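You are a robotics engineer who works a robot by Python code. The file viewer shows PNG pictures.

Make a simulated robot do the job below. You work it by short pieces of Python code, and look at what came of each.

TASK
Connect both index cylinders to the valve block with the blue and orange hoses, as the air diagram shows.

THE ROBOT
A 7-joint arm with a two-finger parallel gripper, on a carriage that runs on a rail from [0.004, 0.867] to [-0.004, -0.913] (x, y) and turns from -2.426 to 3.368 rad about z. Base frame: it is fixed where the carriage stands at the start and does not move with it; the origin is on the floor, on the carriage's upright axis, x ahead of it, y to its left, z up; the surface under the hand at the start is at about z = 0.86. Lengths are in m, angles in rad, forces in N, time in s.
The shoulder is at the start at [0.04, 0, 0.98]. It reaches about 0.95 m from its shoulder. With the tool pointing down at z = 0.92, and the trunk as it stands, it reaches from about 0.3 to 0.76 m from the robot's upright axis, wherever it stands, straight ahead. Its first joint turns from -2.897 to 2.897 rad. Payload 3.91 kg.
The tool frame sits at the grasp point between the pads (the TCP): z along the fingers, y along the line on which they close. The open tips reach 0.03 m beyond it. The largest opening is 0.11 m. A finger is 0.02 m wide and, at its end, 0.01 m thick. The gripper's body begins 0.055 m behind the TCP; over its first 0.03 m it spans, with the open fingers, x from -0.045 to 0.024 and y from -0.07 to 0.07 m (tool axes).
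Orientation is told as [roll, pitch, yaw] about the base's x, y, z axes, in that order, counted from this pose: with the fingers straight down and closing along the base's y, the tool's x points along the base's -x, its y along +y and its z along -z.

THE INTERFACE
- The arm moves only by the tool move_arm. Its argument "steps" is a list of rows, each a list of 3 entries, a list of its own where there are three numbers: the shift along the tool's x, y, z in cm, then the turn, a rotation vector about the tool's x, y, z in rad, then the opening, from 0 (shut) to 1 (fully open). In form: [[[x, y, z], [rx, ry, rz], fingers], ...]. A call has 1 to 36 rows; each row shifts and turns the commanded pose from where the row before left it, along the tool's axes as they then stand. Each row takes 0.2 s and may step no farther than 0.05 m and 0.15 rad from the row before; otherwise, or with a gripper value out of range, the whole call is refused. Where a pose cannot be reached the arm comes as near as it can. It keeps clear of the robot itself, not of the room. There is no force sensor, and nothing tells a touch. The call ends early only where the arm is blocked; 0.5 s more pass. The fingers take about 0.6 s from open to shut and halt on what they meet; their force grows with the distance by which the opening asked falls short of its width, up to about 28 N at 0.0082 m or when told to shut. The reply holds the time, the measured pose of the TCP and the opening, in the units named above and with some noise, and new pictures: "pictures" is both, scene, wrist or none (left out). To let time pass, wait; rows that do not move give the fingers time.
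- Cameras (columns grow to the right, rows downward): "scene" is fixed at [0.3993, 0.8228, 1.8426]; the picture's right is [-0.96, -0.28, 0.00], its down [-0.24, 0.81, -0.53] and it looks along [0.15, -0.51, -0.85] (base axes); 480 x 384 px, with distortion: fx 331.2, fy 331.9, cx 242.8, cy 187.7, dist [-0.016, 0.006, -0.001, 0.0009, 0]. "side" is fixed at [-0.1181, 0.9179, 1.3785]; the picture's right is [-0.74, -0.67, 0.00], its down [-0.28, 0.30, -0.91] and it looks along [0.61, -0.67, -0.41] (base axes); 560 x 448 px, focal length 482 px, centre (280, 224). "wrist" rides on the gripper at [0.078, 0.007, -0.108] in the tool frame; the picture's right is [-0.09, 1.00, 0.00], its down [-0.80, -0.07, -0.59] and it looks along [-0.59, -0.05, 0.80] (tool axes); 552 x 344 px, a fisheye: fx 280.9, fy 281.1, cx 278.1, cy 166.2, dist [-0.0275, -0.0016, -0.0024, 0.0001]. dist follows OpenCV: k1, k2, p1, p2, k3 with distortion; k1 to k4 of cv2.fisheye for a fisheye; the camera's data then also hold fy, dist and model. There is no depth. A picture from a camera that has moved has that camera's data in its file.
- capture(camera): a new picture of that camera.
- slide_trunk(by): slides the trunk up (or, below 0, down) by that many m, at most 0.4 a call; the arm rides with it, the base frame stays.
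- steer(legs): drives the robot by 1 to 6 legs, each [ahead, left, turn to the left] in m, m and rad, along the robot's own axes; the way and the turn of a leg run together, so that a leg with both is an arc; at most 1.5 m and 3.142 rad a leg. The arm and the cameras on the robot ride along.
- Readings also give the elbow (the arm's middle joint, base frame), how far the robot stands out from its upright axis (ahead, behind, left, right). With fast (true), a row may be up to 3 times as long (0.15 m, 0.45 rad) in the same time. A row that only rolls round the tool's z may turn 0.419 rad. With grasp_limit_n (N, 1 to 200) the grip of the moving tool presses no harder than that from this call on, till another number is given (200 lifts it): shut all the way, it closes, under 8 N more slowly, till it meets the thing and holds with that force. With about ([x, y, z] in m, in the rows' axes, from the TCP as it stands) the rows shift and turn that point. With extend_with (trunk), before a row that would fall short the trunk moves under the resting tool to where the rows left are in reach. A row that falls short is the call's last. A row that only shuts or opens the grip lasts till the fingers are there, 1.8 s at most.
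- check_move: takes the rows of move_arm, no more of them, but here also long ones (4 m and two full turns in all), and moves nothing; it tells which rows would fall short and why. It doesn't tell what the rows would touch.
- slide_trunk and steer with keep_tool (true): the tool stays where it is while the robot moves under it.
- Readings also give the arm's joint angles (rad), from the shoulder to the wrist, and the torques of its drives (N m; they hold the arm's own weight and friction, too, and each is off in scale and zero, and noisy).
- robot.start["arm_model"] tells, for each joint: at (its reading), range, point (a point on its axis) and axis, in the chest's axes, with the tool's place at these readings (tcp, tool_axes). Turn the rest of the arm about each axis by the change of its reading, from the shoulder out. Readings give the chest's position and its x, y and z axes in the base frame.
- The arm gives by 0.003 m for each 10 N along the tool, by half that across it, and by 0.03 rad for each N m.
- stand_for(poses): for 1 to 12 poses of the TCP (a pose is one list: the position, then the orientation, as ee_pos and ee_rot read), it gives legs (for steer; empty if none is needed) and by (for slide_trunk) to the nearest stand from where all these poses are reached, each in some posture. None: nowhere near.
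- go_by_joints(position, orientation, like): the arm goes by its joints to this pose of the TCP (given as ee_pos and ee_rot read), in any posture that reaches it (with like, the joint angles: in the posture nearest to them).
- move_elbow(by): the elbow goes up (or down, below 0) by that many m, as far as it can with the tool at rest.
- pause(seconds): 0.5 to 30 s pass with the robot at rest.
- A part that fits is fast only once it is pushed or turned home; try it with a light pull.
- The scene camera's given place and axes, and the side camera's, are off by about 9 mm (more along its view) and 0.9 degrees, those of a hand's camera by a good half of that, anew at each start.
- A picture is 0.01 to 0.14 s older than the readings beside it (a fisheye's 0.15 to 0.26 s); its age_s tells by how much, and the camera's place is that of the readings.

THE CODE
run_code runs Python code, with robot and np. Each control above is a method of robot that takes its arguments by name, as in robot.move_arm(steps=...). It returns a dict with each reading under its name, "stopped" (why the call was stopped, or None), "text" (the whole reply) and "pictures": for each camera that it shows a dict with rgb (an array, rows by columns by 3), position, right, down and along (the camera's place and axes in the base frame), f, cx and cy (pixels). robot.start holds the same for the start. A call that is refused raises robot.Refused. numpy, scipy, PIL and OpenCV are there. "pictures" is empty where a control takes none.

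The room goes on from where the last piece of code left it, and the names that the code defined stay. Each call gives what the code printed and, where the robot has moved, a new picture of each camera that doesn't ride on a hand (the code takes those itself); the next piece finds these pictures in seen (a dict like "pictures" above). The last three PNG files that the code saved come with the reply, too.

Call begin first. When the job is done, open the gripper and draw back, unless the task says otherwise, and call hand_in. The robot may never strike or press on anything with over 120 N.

Request:
begin()

```text
The code runs in /workdir/runs/start0.
time_s: 0.0
ee_pos: [0.4951, 0.1136, 1.1539]
ee_rot: [0.001, 0.001, -0.001]
finger_gap: 0.1101
joint angles: [-0.086, 0.194, 0.192, 1.454, -0.037, 1.497, 0.278]
joint torques: [0.81, -10.25, -0.01, -7.85, -0.03, 0.11, -0.11]
elbow: [0.1478, 0.0174, 1.3468]
trunk travel left (down, up): [-0.425, 0.165]
robot x, y, heading: [0.001, 0.0011, 0.001]
stands out: [0.545, 0.209, 1.078, 1.123]
chest position: [-0.0, 0.001, 0.9803]
chest axes: [[1.0, 0.0, 0.0], [0.0, 1.0, 0.0], [0.0, 0.0, 1.0]]
at 0 s; pictures: scene, side
```

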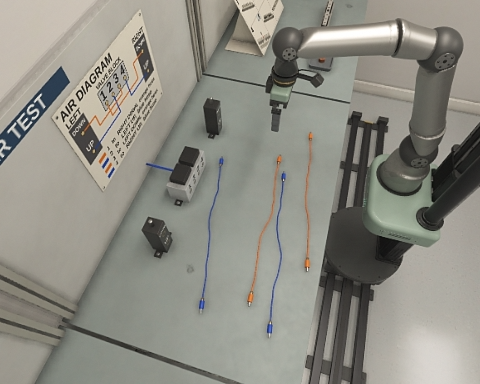

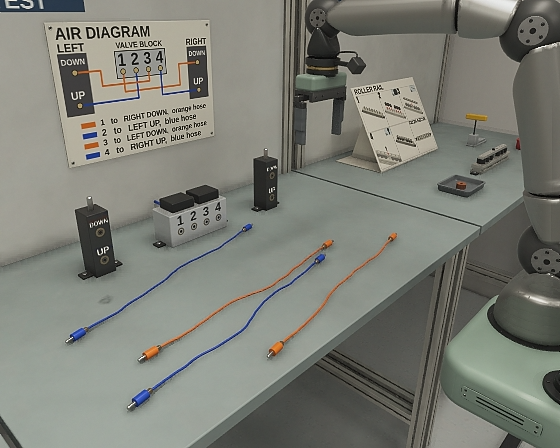

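```python
from PIL import Image
import cv2, json
print(robot.start.keys())
print(robot.start['arm_model'])
print(robot.start['text'])
for c in ['scene','side','wrist']:
    r=robot.capture(camera=c)
    p=r['pictures'][c]
    print({k:v for k,v in p.items() if k!='rgb'})
    im=Image.fromarray(p['rgb']); im=im.resize((im.width*3,im.height*3),Image.LANCZOS); im.save(c+'.png')
```

```text
dict_keys(['stopped', 'text', 'time_s', 'ee_pos', 'ee_rot', 'finger_gap', 'joint angles', 'joint torques', 'elbow', 'trunk travel left (down, up)', 'robot x, y, heading', 'stands out', 'chest position', 'chest axes', 'pictures', 'arm_model'])
{'at': [-0.08552, 0.19338, 0.19234, 1.45403, -0.03683, 1.49767, 0.27698], 'range': [[-2.86234, 2.86234], [-1.46608, 2.05949], [-2.56563, 2.56563], [0.03491, 2.56563], [-2.86234, 2.86234], [-2.00713, 2.00713], [-3.00197, 3.00197]], 'point': [[0.04, 0.0, -0.16], [0.04, 0.0, 0.0], [0.0618, 0.0019, 0.1119], [0.1484, 0.0165, 0.3658], [0.262, 0.0474, 0.395], [0.4968, 0.1141, 0.3772], [0.4968, 0.1141, 0.3072]], 'axis': [[0.0, 0.0, -1.0], [-0.0853, 0.9964, 0.0], [0.1915, 0.0164, 0.9814], [-0.2707, 0.962, 0.0367], [0.9593, 0.2727, -0.073], [-0.2735, 0.9619, -0.0001], [0.0001, 0.0, -1.0]], 'slides': [False, False, False, False, False, False, False], 'tcp': [0.4968, 0.1141, 0.1722], 'tool_axes': [[-1.0, 0.0, -0.0001], [0.0, 1.0, 0.0], [0.0001, 0.0, -1.0]]}
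time_s: 0.0
ee_pos: [0.4951, 0.1136, 1.1539]
ee_rot: [0.001, 0.001, -0.001]
finger_gap: 0.1101
joint angles: [-0.086, 0.194, 0.192, 1.454, -0.037, 1.497, 0.278]
joint torques: [0.81, -10.25, -0.01, -7.85, -0.03, 0.11, -0.11]
elbow: [0.1478, 0.0174, 1.3468]
trunk travel left (down, up): [-0.425, 0.165]
robot x, y, heading: [0.001, 0.0011, 0.001]
stands out: [0.545, 0.209, 1.078, 1.123]
chest position: [-0.0, 0.001, 0.9803]
chest axes: [[1.0, 0.0, 0.0], [0.0, 1.0, 0.0], [0.0, 0.0, 1.0]]
{'position': array([0.3993, 0.8228, 1.8426]), 'right': array([-0.9593, -0.2823,  0.    ]), 'down': array([-0.2391,  0.8126, -0.5315]), 'along': array([ 0.15  , -0.5099, -0.8471]), 'f': 331.2, 'cx': 242.8, 'cy': 187.7, 'fy': 331.9, 'dist': array([-0.016 ,  0.006 , -0.001 ,  0.0009,  0.    ]), 'model': 'radial', 'age_s': 0.097}
{'position': array([-0.1181,  0.9179,  1.3785]), 'right': array([-0.7398, -0.6728,  0.    ]), 'down': array([-0.2763,  0.3038, -0.9118]), 'along': array([ 0.6135, -0.6745, -0.4107]), 'f': 482.5, 'cx': 280.0, 'cy': 224.0, 'age_s': 0.085}
{'position': array([0.4189, 0.1211, 1.2623]), 'right': array([8.86e-02, 9.96e-01, 4.00e-04]), 'down': array([ 0.8006, -0.0714,  0.5948]), 'along': array([ 0.5925, -0.0523, -0.8038]), 'f': 280.9, 'cx': 278.1, 'cy': 166.2, 'fy': 281.1, 'dist': array([-0.0275, -0.0016, -0.0024,  0.0001]), 'model': 'fisheye', 'age_s': 0.214}
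at 0 s; pictures: scene.png, side.png, wrist.png
```

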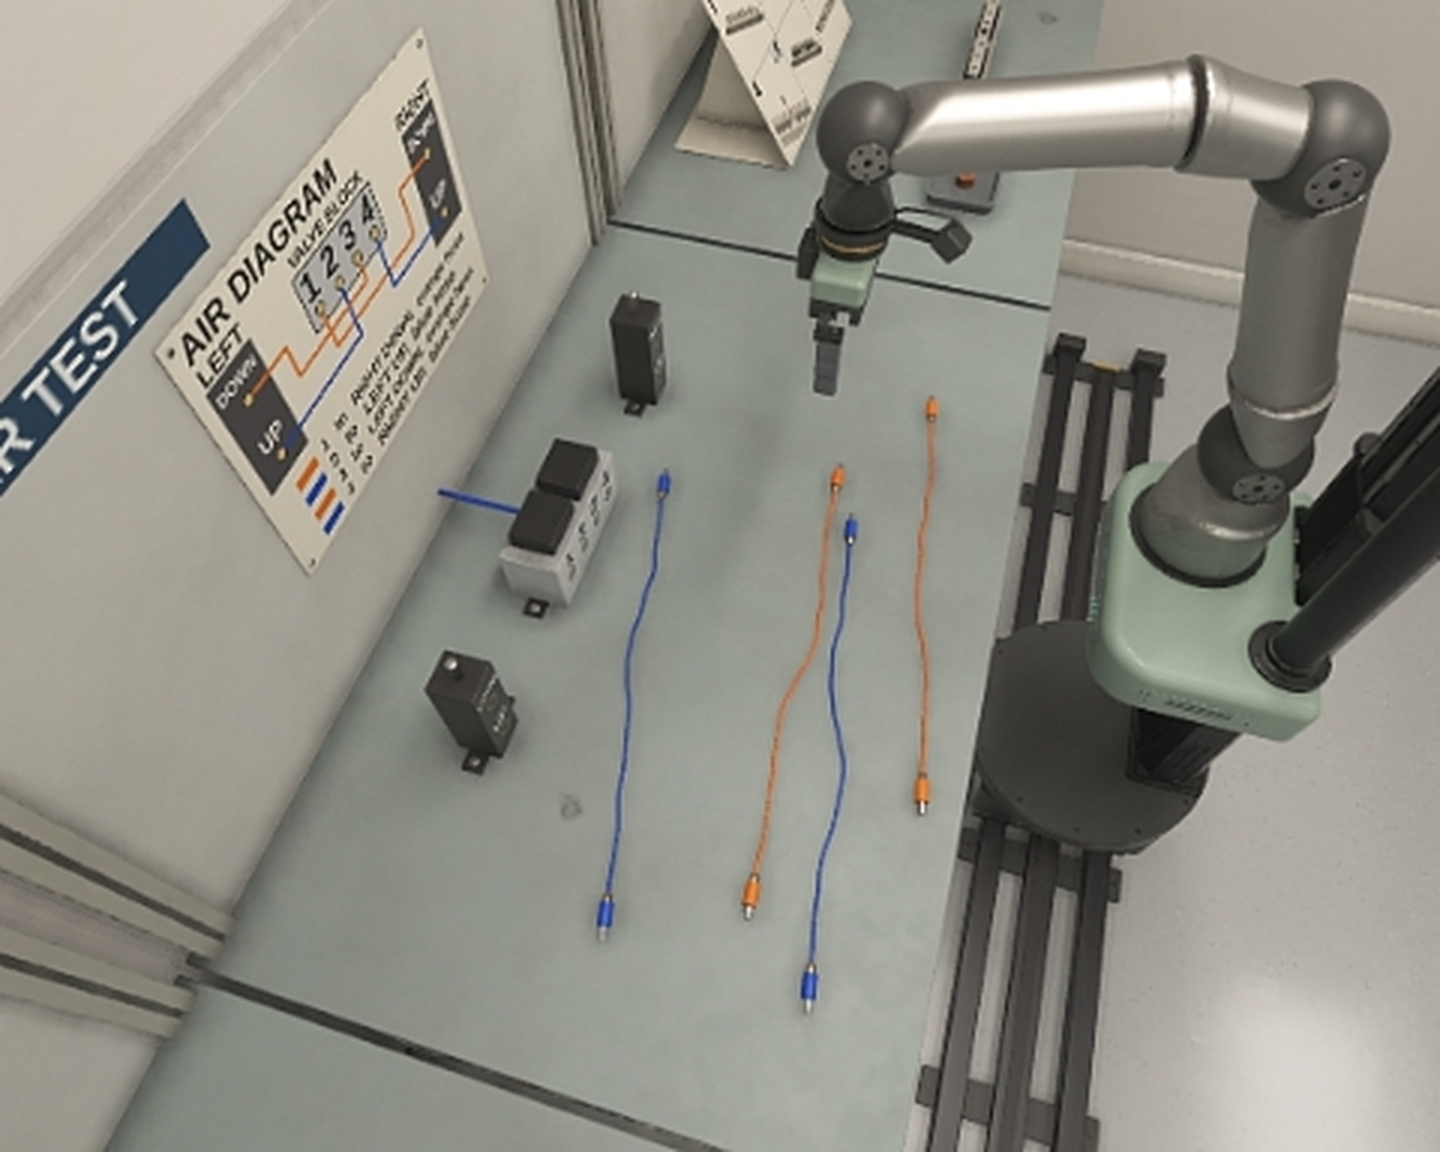

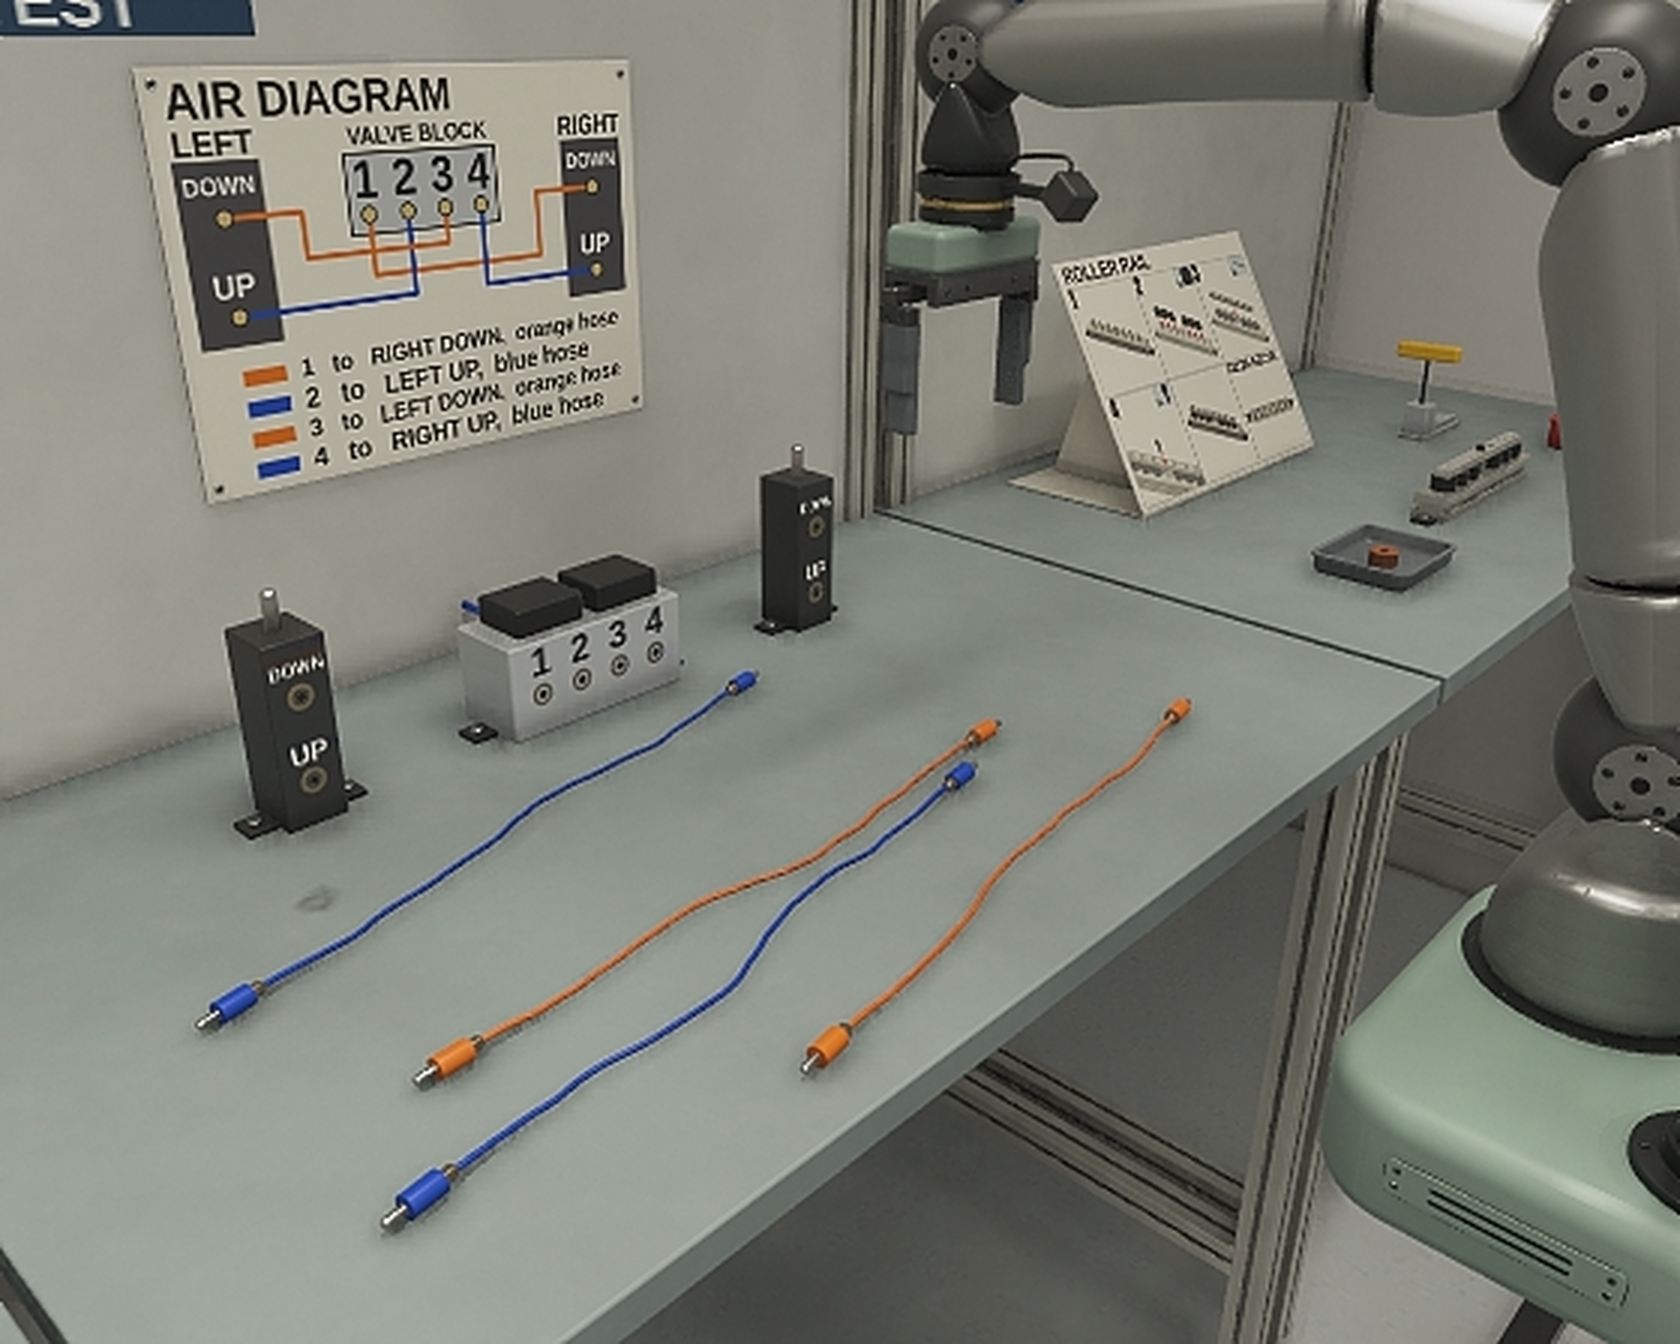

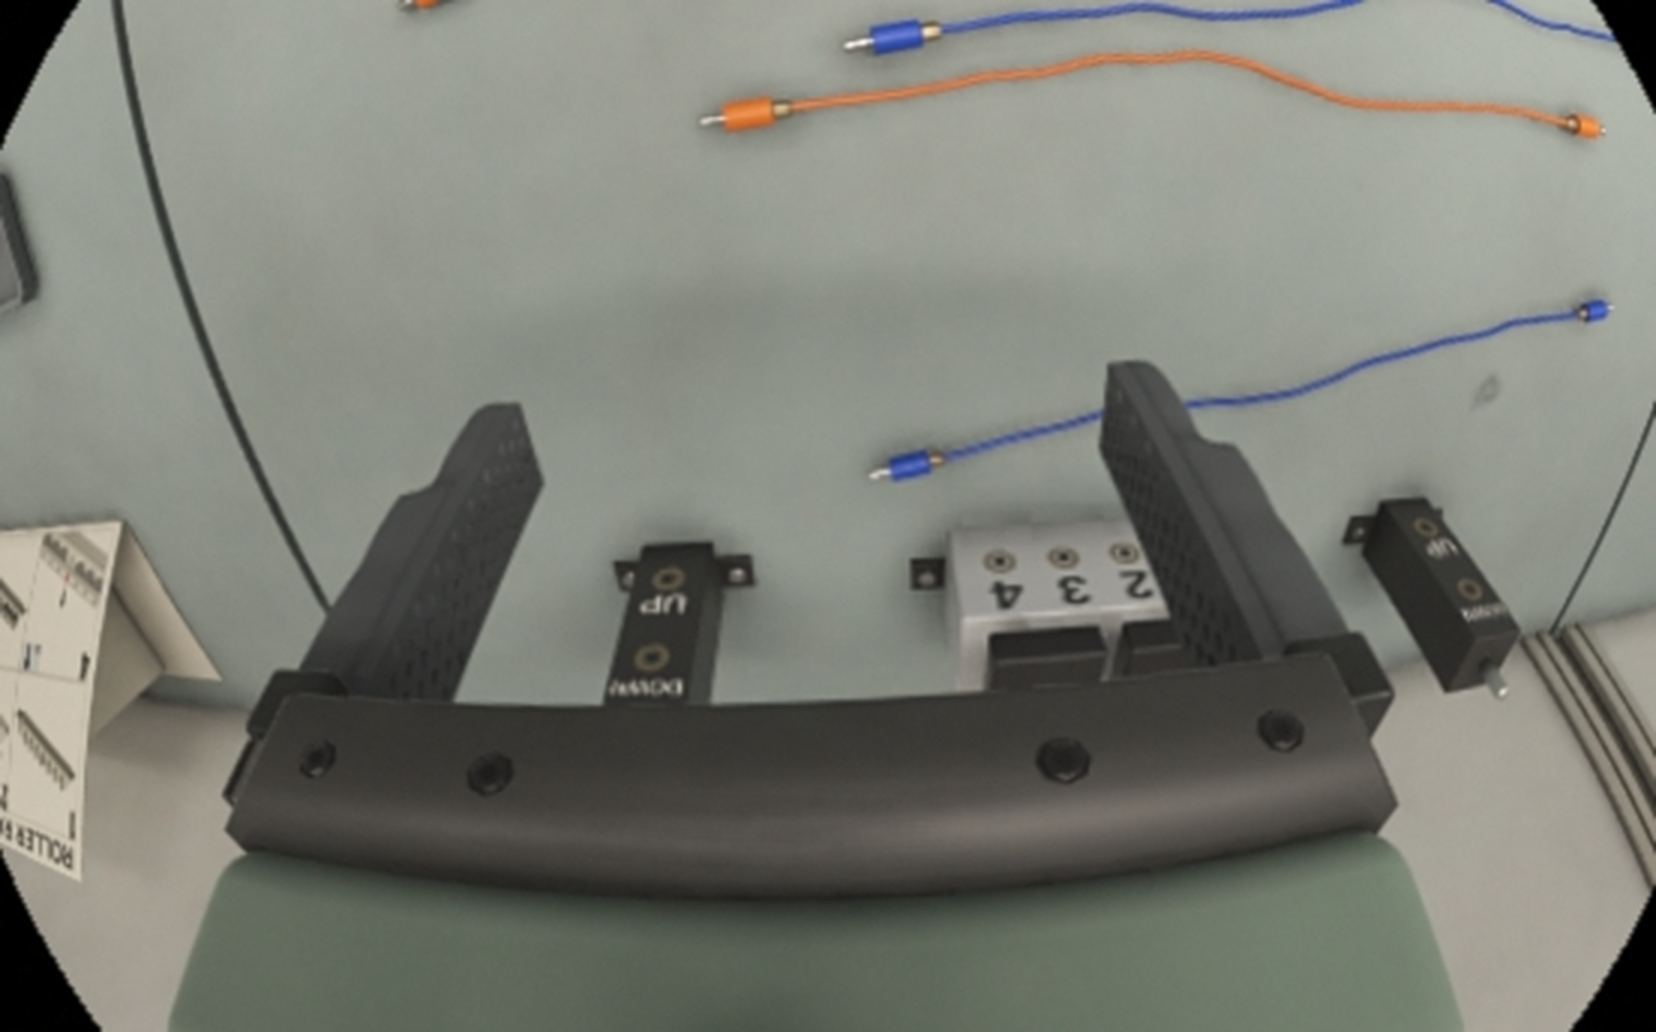

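```python
src = r'''
import numpy as np, cv2, pickle
from PIL import Image, ImageDraw
from scipy.spatial.transform import Rotation as Rot
from scipy.optimize import least_squares
np.set_printoptions(precision=4,suppress=True,linewidth=160)
R0=np.diag([-1.,1,-1])
def rpy2R(r): return Rot.from_euler('xyz',r).as_matrix()@R0
def R2rpy(R): return Rot.from_matrix(R@R0.T).as_euler('xyz')
def camR(p):
    M=np.array([p['right'],p['down'],p['along']]).T
    U,S,V=np.linalg.svd(M); return U@V
def proj(p,X):
    X=np.atleast_2d(np.array(X,float)); c=(X-p['position'])@camR(p)
    f=p['f'];fy=p.get('fy',f);m=p.get('model')
    if m=='fisheye':
        r=np.hypot(c[:,0],c[:,1]);t=np.arctan2(r,c[:,2]);k=p['dist']
        td=t*(1+k[0]*t**2+k[1]*t**4+k[2]*t**6+k[3]*t**8)
        x=c[:,0]/np.maximum(r,1e-12)*td;y=c[:,1]/np.maximum(r,1e-12)*td
    else:
        x=c[:,0]/c[:,2];y=c[:,1]/c[:,2]
        if m:
            k1,k2,p1,p2,k3=p['dist'];r2=x*x+y*y;s=1+k1*r2+k2*r2**2+k3*r2**3
            x,y=x*s+2*p1*x*y+p2*(r2+2*x*x),y*s+p1*(r2+2*y*y)+2*p2*x*y
    return np.stack([f*x+p['cx'],fy*y+p['cy']],1)
def ray(p,uv):
    uv=np.atleast_2d(np.array(uv,float));f=p['f'];fy=p.get('fy',f);m=p.get('model')
    x=(uv[:,0]-p['cx'])/f;y=(uv[:,1]-p['cy'])/fy
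    if m=='fisheye':
        td=np.hypot(x,y);t=td.copy();k=p['dist']
        for i in range(20): t=td/(1+k[0]*t**2+k[1]*t**4+k[2]*t**6+k[3]*t**8)
        s=np.sin(t)/np.maximum(td,1e-12);d=np.stack([x*s,y*s,np.cos(t)],1)
    else:
        if m:
            q=cv2.undistortPoints(np.stack([x,y],1)[:,None],np.eye(3),np.array(p['dist']))[:,0];x,y=q[:,0],q[:,1]
        d=np.stack([x,y,np.ones_like(x)],1);d/=np.linalg.norm(d,axis=1)[:,None]
    return d@camR(p).T
def onplane(p,uv,z,ax=2):
    d=ray(p,uv);t=(z-p['position'][ax])/d[:,ax];return p['position']+d*t[:,None]
def tri(obs):
    A=np.zeros((3,3));b=np.zeros(3)
    for p,uv in obs:
        d=ray(p,uv)[0];M=np.eye(3)-np.outer(d,d);A+=M;b+=M@p['position']
    X=np.linalg.solve(A,b)
    return X,[np.round(proj(p,X)[0]-uv,1) for p,uv in obs]
'''
open('h1.py','w').write(src); exec(src)
P0={c:robot.capture(camera=c)['pictures'][c] for c in ['scene','side','wrist']}
def u3(a,b): return np.array([(a+.5)/3-.5,(b+.5)/3-.5])
pts={
'B1L':((604,913),(236,1003),(1594,311)),'B1R':((664,484),(742,683),(910,465)),
'O1L':((751,893),(452,1057),(1586,126)),'O1R':((838,479),(984,731),(749,114)),
'B2L':((809,985),(423,1192),None),'B2R':((851,530),(961,774),(897,37)),
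'O2L':((922,790),(828,1045),None),'O2R':((931,409),(1178,711),None),
'p1':(None,(543,693),None),'p2':(None,(582,679),(1124,552)),'p3':(None,(620,665),(1063,557)),'p4':(None,(655,652),(999,561)),
'LU':(None,(313,779),(1425,526)),'LD':(None,(301,696),(1469,589)),'RU':(None,(816,592),(668,579)),'RD':(None,(816,526),(652,657))}
for k,v in pts.items():
    obs=[(P0[c],u3(*a)) for c,a in zip(['scene','side','wrist'],v) if a]
    if len(obs)>1: print(k,*tri(obs))
```

```text
B1L [0.5854 0.6472 0.8686] [array([-3.3, -0.3]), array([3.5, 0.3]), array([ 1.4, -2.5])]
B1R [0.6889 0.1448 0.8655] [array([-1.7, -0.8]), array([2.8, 0.5]), array([ 2.8, -1.1])]
O1L [0.455  0.5915 0.8697] [array([-3.1,  0.4]), array([ 3.4, -0.4]), array([ 0.8, -2.4])]
O1R [0.4846 0.0785 0.8654] [array([-1.4, -0.4]), array([2.4, 0.1]), array([ 2.4, -0.8])]
B2L [0.3756 0.6597 0.8776] [array([-1.2,  2. ]), array([ 4. , -2.1])]
B2R [0.4529 0.149  0.8663] [array([-1.5, -0.3]), array([2.4, 0.2]), array([ 2. , -0.9])]
O2L [0.3116 0.4479 0.8727] [array([-1.3,  1.5]), array([ 3.3, -1.8])]
O2R [ 0.3924 -0.0579  0.8671] [array([-0.9,  0.8]), array([ 1.6, -0.9])]
p2 [0.752  0.2691 0.8905] [array([1., 1.]), array([0.8, 1.8])]
p3 [0.7515 0.23   0.8905] [array([1. , 0.9]), array([0.8, 1.7])]
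p4 [0.7519 0.1911 0.8894] [array([1.1, 1. ]), array([0.9, 1.9])]
LU [0.7547 0.5047 0.8922] [array([1. , 1.2]), array([0.6, 1.4])]
LD [0.7545 0.5041 0.957 ] [array([0.6, 0.9]), array([0.4, 1. ])]
RU [ 0.7511 -0.0085  0.8873] [array([1.3, 0.8]), array([1.2, 2.1])]
RD [ 0.7511 -0.0084  0.9522] [array([1.2, 0.9]), array([1.1, 2.2])]
at 0 s; pictures: none, as the robot has not moved
```

```python
r=robot.capture(camera='wrist'); print(r.keys()); print(r['text'])
L=[]
for i in range(6):
    r=robot.pause(seconds=0.5); L.append(list(r['ee_pos'])+list(r['ee_rot'])+[r['finger_gap']])
    w=robot.capture(camera='wrist')['pictures']['wrist']; print(w['position'],w['along'],w['right'])
print(np.array(L)); print(r['text'])
```

```text
dict_keys(['stopped', 'text', 'taken', 'pictures'])
taken
[0.419  0.1211 1.2623] [ 0.5926 -0.0524 -0.8037] [0.0886 0.996  0.0004]
[0.4189 0.1211 1.2623] [ 0.5925 -0.0524 -0.8038] [0.0886 0.996  0.0004]
[0.4189 0.1211 1.2623] [ 0.5926 -0.0523 -0.8037] [0.0886 0.996  0.0004]
[0.4189 0.1211 1.2623] [ 0.5926 -0.0523 -0.8037] [0.0886 0.996  0.0004]
[0.4189 0.1211 1.2623] [ 0.5926 -0.0523 -0.8037] [0.0886 0.996  0.0004]
[0.4189 0.1211 1.2623] [ 0.5925 -0.0524 -0.8038] [0.0886 0.996  0.0004]
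[[ 0.4952  0.1136  1.1539  0.001   0.001  -0.001   0.1101]
 [ 0.4951  0.1136  1.1539  0.001   0.001  -0.001   0.1101]
 [ 0.4951  0.1136  1.1539  0.001   0.001  -0.001   0.1101]
 [ 0.4951  0.1136  1.1539  0.001   0.001  -0.001   0.1101]
 [ 0.4951  0.1136  1.1539  0.001   0.001  -0.001   0.1101]
 [ 0.4951  0.1136  1.1539  0.001   0.001  -0.001   0.1101]]
time_s: 3.1
ee_pos: [0.4951, 0.1136, 1.1539]
ee_rot: [0.001, 0.001, -0.001]
finger_gap: 0.1101
joint angles: [-0.086, 0.194, 0.192, 1.454, -0.037, 1.497, 0.278]
joint torques: [0.43, -9.9, -0.02, -8.1, 0.04, 0.0, -0.15]
elbow: [0.1478, 0.0174, 1.3468]
trunk travel left (down, up): [-0.425, 0.165]
robot x, y, heading: [0.001, 0.0011, 0.001]
stands out: [0.545, 0.209, 1.078, 1.123]
chest position: [-0.0, 0.001, 0.9803]
chest axes: [[1.0, 0.0, 0.0], [0.0, 1.0, 0.0], [0.0, 0.0, 1.0]]
at 3 s; pictures: scene, side
```

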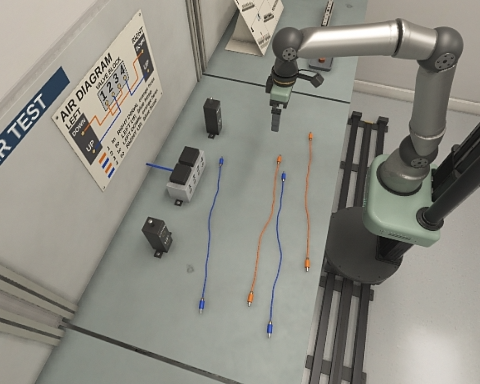

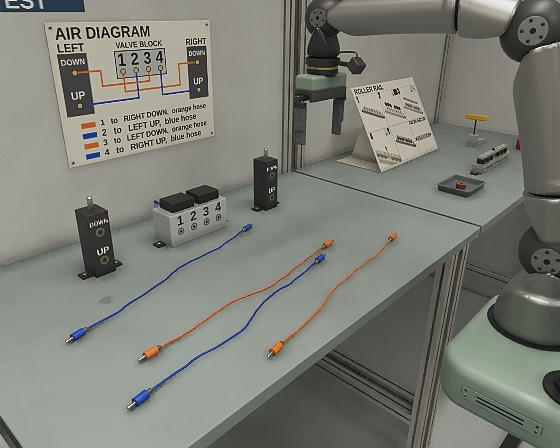

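```python
r=robot.steer(legs=[[0,0.26,0]]); print(r['text'])
src2=r'''
class S: pass
st=S()
def upd(r):
    st.r=r; st.p=np.array(r['ee_pos']); st.R=rpy2R(r['ee_rot']); st.gap=r['finger_gap']; st.q=np.array(r['joint angles']); st.tq=np.array(r['joint torques'])
def sync():
    st.cp=st.p.copy(); st.cR=st.R.copy()
def mkrows(p0,Ra,p1,Rb,g,v=0.04,w=0.12,ease=True):
    rv=Rot.from_matrix(Ra.T@Rb).as_rotvec(); d=p1-p0
    n=max(1,int(np.ceil(max(np.linalg.norm(d)/v,np.linalg.norm(rv)/w)-1e-9)))
    wts=np.ones(n)
    if ease and n>=2: wts=np.r_[0.35,0.65,np.ones(n-2),0.65,0.35]
    s=np.r_[0,np.cumsum(wts)/wts.sum()]
    rows=[]
    for a,b in zip(s[:-1],s[1:]):
        Rc=Ra@Rot.from_rotvec(rv*a).as_matrix()
        rows.append([list(map(float,Rc.T@d*(b-a)*100)),list(map(float,rv*(b-a))),float(g)])
    return rows
def runrows(rows,**kw):
    for i in range(0,len(rows),36):
        r=robot.move_arm(steps=rows[i:i+36],pictures='none',**kw); upd(r)
        if r['stopped']:
            print('STOPPED',r['stopped']); print(r['text']); sync(); raise RuntimeError('stopped')
        for row in rows[i:i+36]:
            st.cp=st.cp+st.cR@np.array(row[0])/100; st.cR=st.cR@Rot.from_rotvec(row[1]).as_matrix()
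    return r
def err(): return (st.p-st.cp)*1000, np.degrees(Rot.from_matrix(st.R@st.cR.T).as_rotvec())
def goto(p,R=None,v=0.04,w=0.12,ease=True,verbose=True):
    R=st.cR if R is None else R
    r=runrows(mkrows(st.cp,st.cR,np.array(p,float),R,st.g,v,w,ease))
    if verbose:
        e=err(); print('at',st.p,'rpy',np.degrees(R2rpy(st.R)).round(1),'err mm',e[0].round(1),'deg',e[1].round(2),'gap',st.gap)
    return r
def grip(g,**kw):
    st.g=g; r=runrows([[[0,0,0],[0,0,0],float(g)]]*2,**kw); return r
def ori(yaw,tilt,roll=0): return rpy2R(np.radians([roll,-tilt,yaw]))
def check(p,R):
    rows=mkrows(st.cp,st.cR,np.array(p,float),R,st.g,0.1,0.3,False)
    return robot.check_move(steps=rows)['text']
shots=[]
def shot(n=1,wait=0.5):
    if wait: upd(robot.pause(seconds=wait))
    ps=[robot.capture(camera='wrist')['pictures']['wrist'] for i in range(n)]
    p=dict(ps[-1]); p['rgb']=np.mean([q['rgb'] for q in ps],0).round().astype(np.uint8)
    p['tp']=st.p.copy(); p['tR']=st.R.copy(); p['gap']=st.gap; p['q']=st.q.copy(); p['id']=len(shots); shots.append(p); return p
def save(p,name,box=None,k=3,marks=None,rot=False,grid=False):
    a=p['rgb'] if isinstance(p,dict) else p
    im=Image.fromarray(a)
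    if box is None: box=(0,0,im.width,im.height)
    box=tuple(int(b) for b in box)
    im=im.crop(box); im=im.resize((im.width*k,im.height*k),Image.BICUBIC); d=ImageDraw.Draw(im)
    if marks is not None:
        for m in marks:
            x=(m[0]-box[0]+.5)*k-.5;y=(m[1]-box[1]+.5)*k-.5
            d.ellipse([x-2,y-2,x+2,y+2],fill=(255,0,0))
    if grid:
        for x in range((box[0]//10+1)*10,box[2],10):
            X=(x-box[0]+.5)*k-.5; d.line([X,0,X,8],fill=(255,255,0)); d.text((X+2,8),str(x),fill=(255,255,0))
        for y in range((box[1]//10+1)*10,box[3],10):
            Y=(y-box[1]+.5)*k-.5; d.line([0,Y,8,Y],fill=(255,255,0)); d.text((10,Y-4),str(y),fill=(255,255,0))
    if rot: im=im.rotate(180)
    if name: im.save(name)
    return im
def tile(ims,name,cols=2):
    w=max(i.width for i in ims);h=max(i.height for i in ims);rows=(len(ims)+cols-1)//cols
    T=Image.new('RGB',(w*cols,h*rows))
    for i,m in enumerate(ims): T.paste(m,((i%cols)*w,(i//cols)*h))
    T.save(name)
'''
open('h2.py','w').write(src2); exec(src2)
upd(r); sync(); st.g=1.0
print(ori(0,25))
print(check([0.66,0.25,0.96],ori(0,25)))
```

```text
time_s: 5.1
ee_pos: [0.4987, 0.3727, 1.1518]
ee_rot: [0.001, 0.001, 0.001]
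finger_gap: 0.1101
joint angles: [-0.086, 0.194, 0.192, 1.454, -0.037, 1.497, 0.278]
joint torques: [0.88, -9.89, 0.08, -8.49, 0.12, 0.11, -0.16]
elbow: [0.149, 0.2762, 1.3445]
trunk travel left (down, up): [-0.425, 0.165]
robot x, y, heading: [0.0036, 0.2562, 0.004]
stands out: [0.545, 0.209, 0.82, 1.381]
chest position: [0.0021, 0.258, 0.9797]
chest axes: [[1.0, 0.0015, -0.0001], [-0.0015, 1.0, 0.0], [0.0001, 0.0, 1.0]]
[[-0.9063  0.      0.4226]
 [ 0.      1.      0.    ]
 [-0.4226  0.     -0.9063]]
every row is in reach
at 5 s; pictures: scene, side
```

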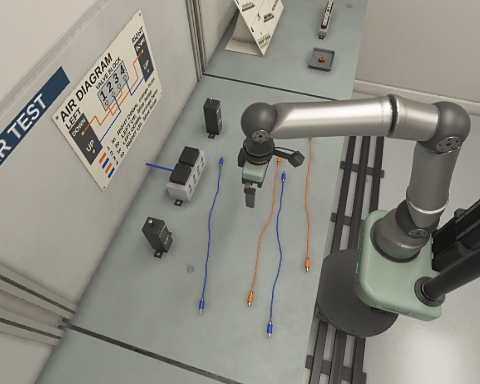

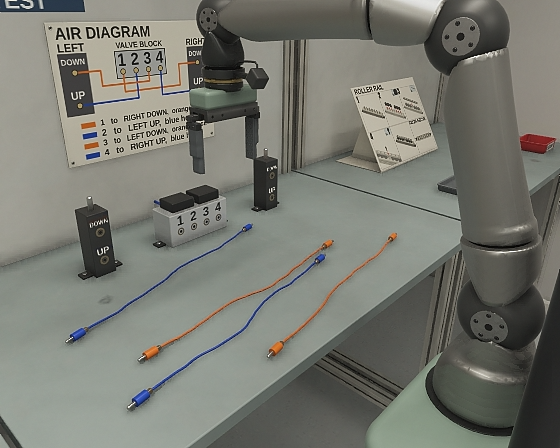

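```python
goto([0.62,0.25,1.02],ori(0,25)); a=shot(3); 
goto([0.68,0.25,0.95],ori(0,25)); b=shot(3)
print(st.r['text'])
save(a,'a.png',rot=True,k=2); save(b,'b.png',rot=True)
```

```text
at [0.6205 0.2475 1.0206] rpy [  0.1 -25.1   0.1] err mm [ 0.5 -2.5  0.6] deg [ 0.1  -0.1   0.16] gap 0.1101
at [0.6808 0.251  0.9504] rpy [  0.2 -25.1   0.2] err mm [0.8 1.  0.4] deg [ 0.16 -0.1   0.3 ] gap 0.1101
time_s: 9.7
ee_pos: [0.6808, 0.2511, 0.9508]
ee_rot: [0.003, -0.44, 0.001]
finger_gap: 0.1101
joint angles: [0.08, 0.527, 0.087, 1.587, -0.059, 0.593, 0.026]
joint torques: [0.85, -14.39, 0.27, -7.83, 0.04, -0.41, -0.12]
elbow: [0.2671, 0.2448, 1.2897]
trunk travel left (down, up): [-0.425, 0.165]
robot x, y, heading: [0.0023, 0.2581, -0.001]
stands out: [0.7, 0.209, 0.82, 1.382]
chest position: [0.0023, 0.2591, 0.9798]
chest axes: [[1.0, 0.0015, 0.0], [-0.0015, 1.0, 0.0], [0.0, 0.0, 1.0]]
at 10 s; pictures: scene, side, a.png, b.png
```

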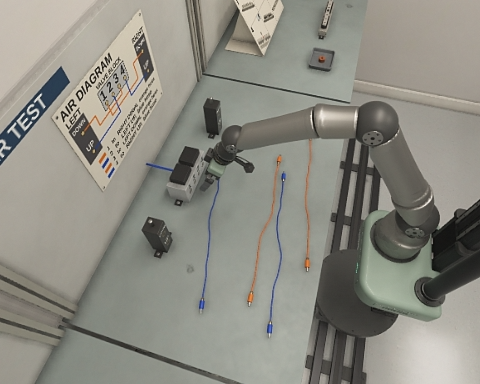

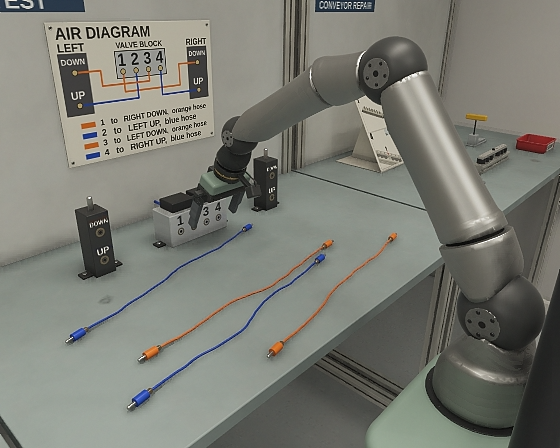

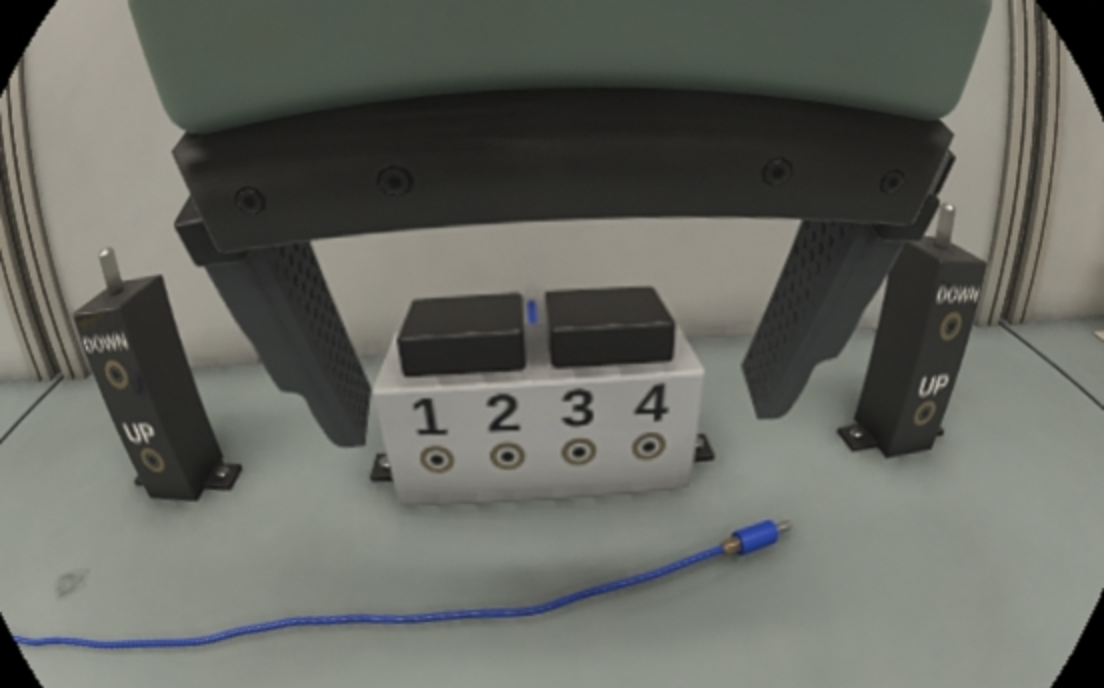

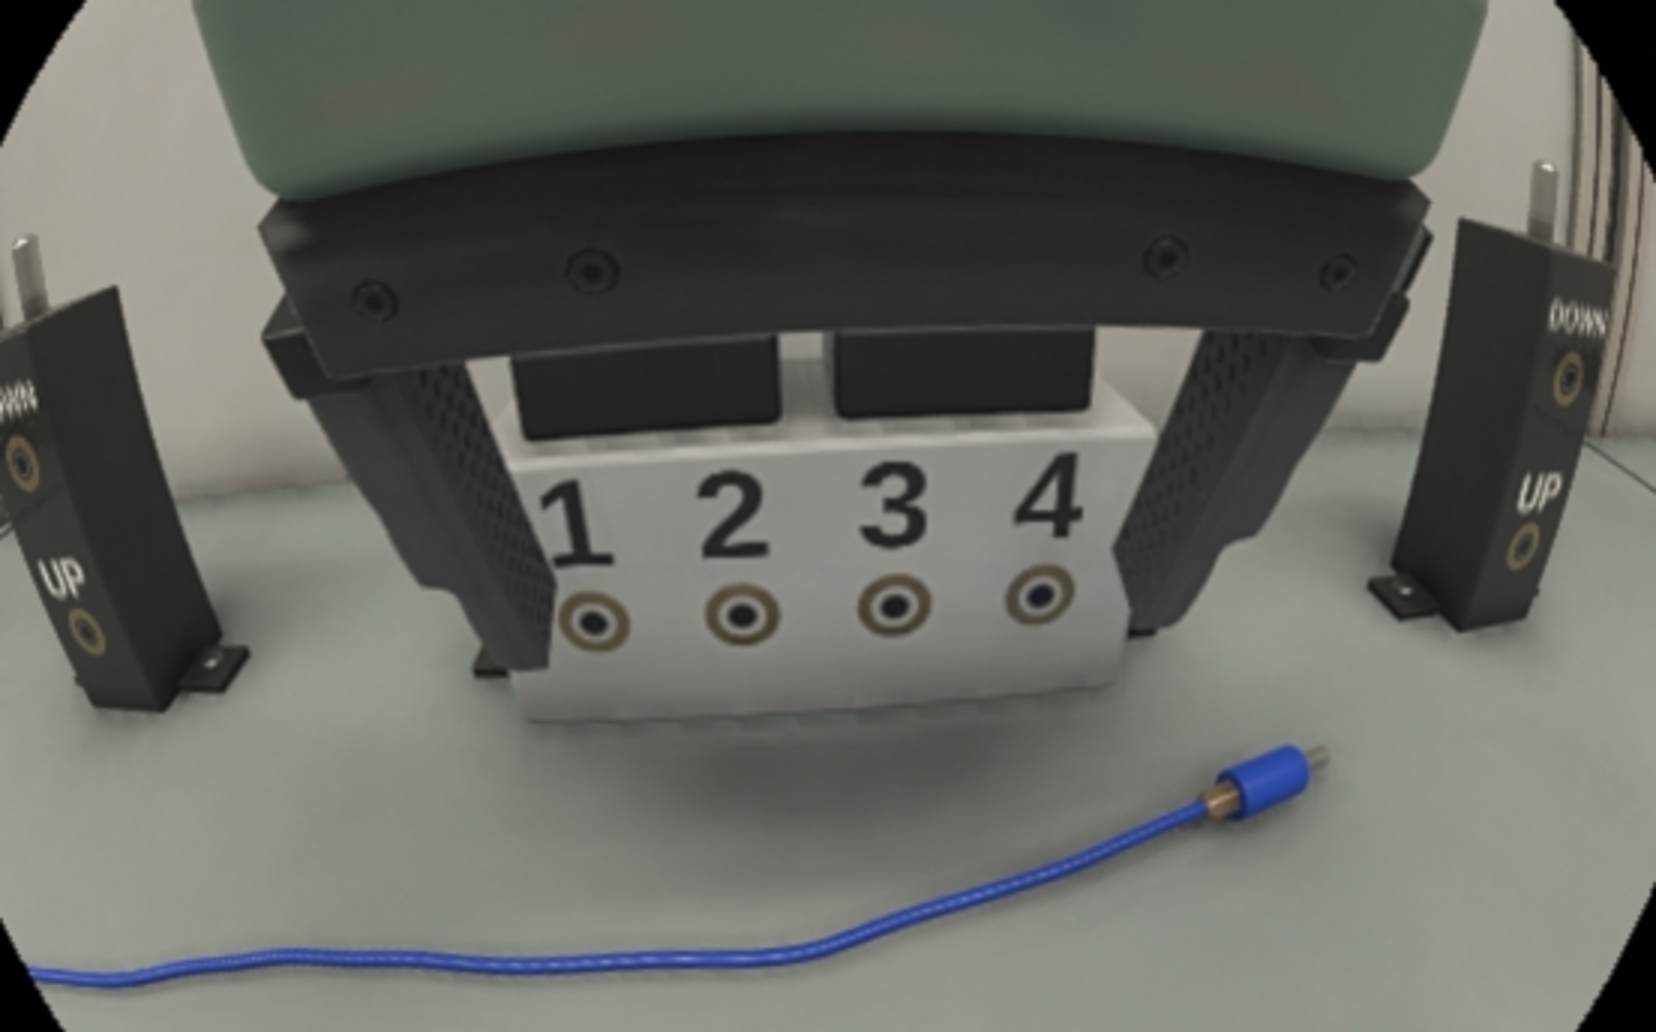

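```python
def shot(n=1,wait=0.5):
    if wait: upd(robot.pause(seconds=wait))
    ps=[robot.capture(camera='wrist')['pictures']['wrist'] for i in range(n)]
    p=dict(ps[-1]); p['rgb']=np.mean([q['rgb'] for q in ps],0).round().astype(np.uint8)
    p['tp']=st.p.copy(); p['tR']=st.R.copy(); p['cp']=st.cp.copy(); p['cR']=st.cR.copy(); p['gap']=st.gap; p['q']=st.q.copy(); p['id']=len(shots); shots.append(p); return p
shots[0]['cp']=np.array([0.62,0.25,1.02]);shots[1]['cp']=np.array([0.68,0.25,0.95])
for s in shots: s['cR']=ori(0,25)
poses=[([0.70,0.25,0.93],ori(0,25)),([0.67,0.30,0.97],ori(-30,25)),([0.67,0.20,0.97],ori(30,25)),([0.66,0.25,1.0],ori(0,5)),([0.66,0.25,0.97],ori(0,42)),
([0.66,0.25,0.99],ori(0,25,20)),([0.66,0.25,0.99],ori(0,25,-20)),([0.66,0.38,0.99],ori(0,25)),([0.68,0.505,0.99],ori(0,25)),([0.69,0.505,0.94],ori(0,25)),([0.67,0.46,0.98],ori(25,25)),([0.67,0.54,0.98],ori(-25,25)),
([0.66,0.12,0.99],ori(0,25)),([0.68,-0.008,0.99],ori(0,25)),([0.69,-0.008,0.94],ori(0,25)),([0.67,-0.05,0.98],ori(25,25)),([0.67,0.035,0.98],ori(-25,25))]
for p,R in poses:
    goto(p,R,verbose=False); s=shot(2)
    print(s['id'],'cam in cmd',(s['cR'].T@(s['position']-s['cp'])*1000).round(1),'in meas',(s['tR'].T@(s['position']-s['tp'])*1000).round(1),'rot cmd',np.degrees(Rot.from_matrix(s['cR'].T@camR(s)).as_rotvec()).round(2),'meas',np.degrees(Rot.from_matrix(s['tR'].T@camR(s)).as_rotvec()).round(2),st.r['chest position'])
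tile([save(s,None,k=1,rot=True) for s in shots[2:]],'a.png',3)
```

```text
2 cam in cmd [  77.9    5.8 -110.3] in meas [  77.9    5.7 -109.3] rot cmd [-27.84 -29.85  91.52] meas [-27.65 -29.99  91.51] [0.0023, 0.2591, 0.9798]
3 cam in cmd [  76.2    6.5 -110.2] in meas [  78.3    6.8 -109.4] rot cmd [-27.65 -29.94  91.33] meas [-27.71 -30.12  91.54] [0.0023, 0.2591, 0.9798]
4 cam in cmd [  75.7    7.7 -109.6] in meas [  77.4    7.8 -109.6] rot cmd [-27.41 -30.36  91.49] meas [-27.55 -30.23  91.46] [0.0023, 0.2591, 0.9798]
5 cam in cmd [  76.9    6.9 -110. ] in meas [  77.5    6.5 -108.9] rot cmd [-27.82 -30.03  91.35] meas [-27.61 -30.    91.46] [0.0023, 0.2591, 0.9798]
6 cam in cmd [  75.7    7.  -110.2] in meas [  78.     6.1 -110.8] rot cmd [-27.35 -30.09  91.4 ] meas [-27.54 -30.09  91.52] [0.0023, 0.2591, 0.9798]
7 cam in cmd [  77.3    7.7 -110.1] in meas [  77.4    6.9 -109.3] rot cmd [-27.82 -30.34  91.29] meas [-27.56 -30.24  91.58] [0.0023, 0.2591, 0.9798]
8 cam in cmd [  77.8    6.1 -110.7] in meas [  77.9    6.3 -108.9] rot cmd [-27.79 -30.18  91.56] meas [-27.64 -30.17  91.56] [0.0023, 0.2591, 0.9798]
9 cam in cmd [  75.9    6.3 -108.9] in meas [  75.9    7.6 -108.4] rot cmd [-27.27 -30.29  91.42] meas [-27.52 -30.16  91.55] [0.0023, 0.2591, 0.98]
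10 cam in cmd [  76.3    6.8 -110.6] in meas [  76.4    7.2 -109.9] rot cmd [-27.32 -30.42  91.47] meas [-27.49 -30.17  91.51] [0.0023, 0.2591, 0.98]
11 cam in cmd [  77.9    7.  -109.8] in meas [  77.3    6.1 -108.6] rot cmd [-27.29 -30.37  91.48] meas [-27.46 -30.12  91.52] [0.0023, 0.2591, 0.98]
12 cam in cmd [  78.2    7.9 -109.1] in meas [  76.8    8.1 -108.2] rot cmd [-27.49 -30.42  91.6 ] meas [-27.54 -30.03  91.72] [0.0023, 0.2591, 0.98]
13 cam in cmd [  78.1    5.7 -110. ] in meas [  77.1    6.6 -110.3] rot cmd [-27.71 -30.43  91.  ] meas [-27.51 -30.24  91.34] [0.0023, 0.2591, 0.9795]
14 cam in cmd [  77.4    7.9 -110.4] in meas [  76.6    7.9 -111. ] rot cmd [-27.61 -30.36  91.6 ] meas [-27.46 -30.15  91.43] [0.0023, 0.2591, 0.9801]
15 cam in cmd [  77.8    5.7 -110.7] in meas [  78.1    6.1 -109.5] rot cmd [-27.62 -30.37  91.61] meas [-27.47 -30.16  91.45] [0.0023, 0.2591, 0.9801]
16 cam in cmd [  76.9    7.4 -110.3] in meas [  78.3    7.1 -108.4] rot cmd [-27.61 -30.33  91.62] meas [-27.55 -30.04  91.49] [0.0023, 0.2591, 0.9801]
17 cam in cmd [  76.     5.6 -111.1] in meas [  76.6    6.5 -109.8] rot cmd [-27.57 -30.2   91.34] meas [-27.62 -30.09  91.47] [0.0023, 0.2591, 0.9801]
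18 cam in cmd [  77.5    6.7 -109.1] in meas [  78.2    9.  -108.4] rot cmd [-27.67 -30.33  91.71] meas [-27.51 -30.34  91.6 ] [0.0024, 0.2591, 0.9801]
at 50 s; pictures: scene, side
```

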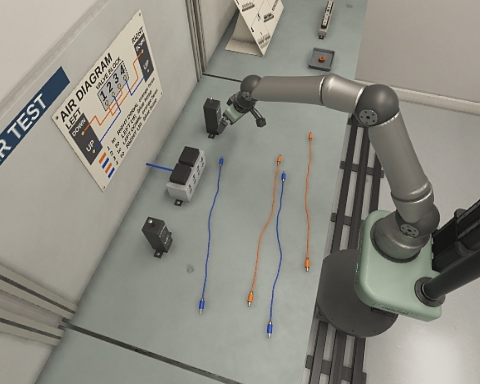

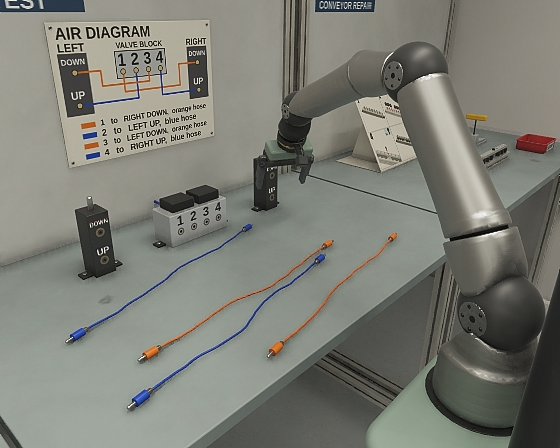

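```python
ports={'p1':[0.752,0.308,0.89],'p2':[0.752,0.269,0.89],'p3':[0.752,0.23,0.89],'p4':[0.752,0.191,0.89],'LU':[0.753,0.505,0.89],'LD':[0.753,0.505,0.955],'RU':[0.751,-0.008,0.89],'RD':[0.751,-0.008,0.955]}
ports={k:np.array(v) for k,v in ports.items()}
cal=np.zeros(6)
def cc(p,c=None):
    c=cal if c is None else c
    R=camR(p); q={k:v for k,v in p.items()}
    q['position']=p['position']+R@c[:3]; R=R@Rot.from_rotvec(c[3:6]).as_matrix()
    q['right'],q['down'],q['along']=R.T; return q
def rect(p,X,e1,e2,n=(80,80),res=0.00025):
    a=np.arange(-n[0],n[0]+1)*res;b=np.arange(-n[1],n[1]+1)*res
    A,B=np.meshgrid(a,b); W=np.array(X)+A[...,None]*np.array(e1)+B[...,None]*np.array(e2)
    uv=proj(p,W.reshape(-1,3)).reshape(*A.shape,2).astype(np.float32)
    return cv2.remap(p['rgb'],uv[...,0],uv[...,1],cv2.INTER_CUBIC)
E1=np.array([0,-1.,0]);E2=np.array([0,0,-1.])
def ringT(n=46,res=0.00025):
    a=np.arange(-n,n+1)*res; r=np.hypot(*np.meshgrid(a,a))
    return cv2.GaussianBlur(((r>0.0062)&(r<0.0095)).astype(np.float32),(0,0),3)
def detport(p,X,n=90):
    im=rect(p,X,E1,E2,(n,n)).astype(np.float32)
    f=(im[...,0]-im[...,2])
    m=cv2.matchTemplate(f,ringT(),cv2.TM_CCOEFF_NORMED); _,sc,_,(i,j)=cv2.minMaxLoc(m)
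    di=dj=0
    if 0<i<m.shape[1]-1 and 0<j<m.shape[0]-1:
        di=.5*(m[j,i-1]-m[j,i+1])/(m[j,i-1]-2*m[j,i]+m[j,i+1]);dj=.5*(m[j-1,i]-m[j+1,i])/(m[j-1,i]-2*m[j,i]+m[j+1,i])
    Y=X+E1*(i+di+46-n)*.00025+E2*(j+dj+46-n)*.00025
    return proj(p,Y)[0],sc,Y
obs=[];ims=[]
for s in shots:
    for k,X in ports.items():
        uv=proj(s,X)[0]; d=X-s['position']
        if not(15<uv[0]<537 and 10<uv[1]<334) or d[0]/np.linalg.norm(d)<0.6 or np.linalg.norm(d)>0.33: continue
        uv,sc,Y=detport(s,X)
        if sc>0.6:
            obs.append((s['id'],k,uv)); im=Image.fromarray(rect(s,Y,E1,E2,(60,60))); ImageDraw.Draw(im).text((0,0),f"{s['id']} {k} {sc:.2f}",fill=(255,255,0)); ims.append(im)
print(len(obs)); tile(ims,'a.png',10)
keys=list(ports)
def res(x,usecmd=False):
    out=[]
    cs={i:cc(shots[i],x[:6]) for i in set(o[0] for o in obs)}
    for i,k,uv in obs: out.append(proj(cs[i],x[6+3*keys.index(k):][:3])[0]-uv)
    return np.ravel(out)
x0=np.r_[np.zeros(6),np.ravel([ports[k] for k in keys])]
sol=least_squares(res,x0,loss='soft_l1',f_scale=0.5)
print(sol.x[:3]*1000,np.degrees(sol.x[3:6])); print(sol.x[6:].reshape(-1,3)); rr=res(sol.x).reshape(-1,2); print(rr.std(0))
for i in sorted(set(o[0] for o in obs)): 
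    m=[j for j,o in enumerate(obs) if o[0]==i]; print(i,len(m),rr[m].mean(0).round(2),rr[m].std(0).round(2))
```

```text
55
[ 4.1452 -6.5056  0.2072] [-0.0583  0.3621 -0.7232]
[[0.7354 0.3109 0.8943]
 [0.7354 0.273  0.8941]
 [0.7345 0.2347 0.8947]
 [0.7341 0.1968 0.8947]
 [0.7366 0.504  0.8945]
 [0.7361 0.5038 0.9584]
 [0.7329 0.0045 0.8955]
 [0.7362 0.0027 0.9564]]
[0.5478 0.6078]
0 4 [0.41 0.31] [0.12 0.05]
1 4 [-0.04  0.15] [0.1  0.07]
2 3 [0.19 0.9 ] [0.08 0.04]
3 3 [-0.99 -0.05] [0.27 0.2 ]
4 5 [-0.1  -0.57] [0.14 0.14]
5 4 [-0.49 -0.23] [0.1  0.17]
6 4 [ 0.57 -0.09] [0.18 0.09]
7 3 [ 0.02 -0.36] [0.04 0.05]
8 3 [0.3  0.13] [0.22 0.07]
9 3 [0.24 0.16] [0.39 0.28]
10 2 [ 0.25 -1.26] [0.21 0.  ]
11 1 [-0.36  0.05] [0. 0.]
12 3 [-0.12  1.35] [0.11 0.47]
14 5 [-0.59 -0.1 ] [0.18 0.12]
15 2 [ 1.13 -0.01] [1.27 0.01]
16 1 [-0.6   0.04] [0. 0.]
17 1 [ 0.16 -1.63] [0. 0.]
18 4 [0.29 0.41] [0.05 0.65]
at 50 s; pictures: a.png
```

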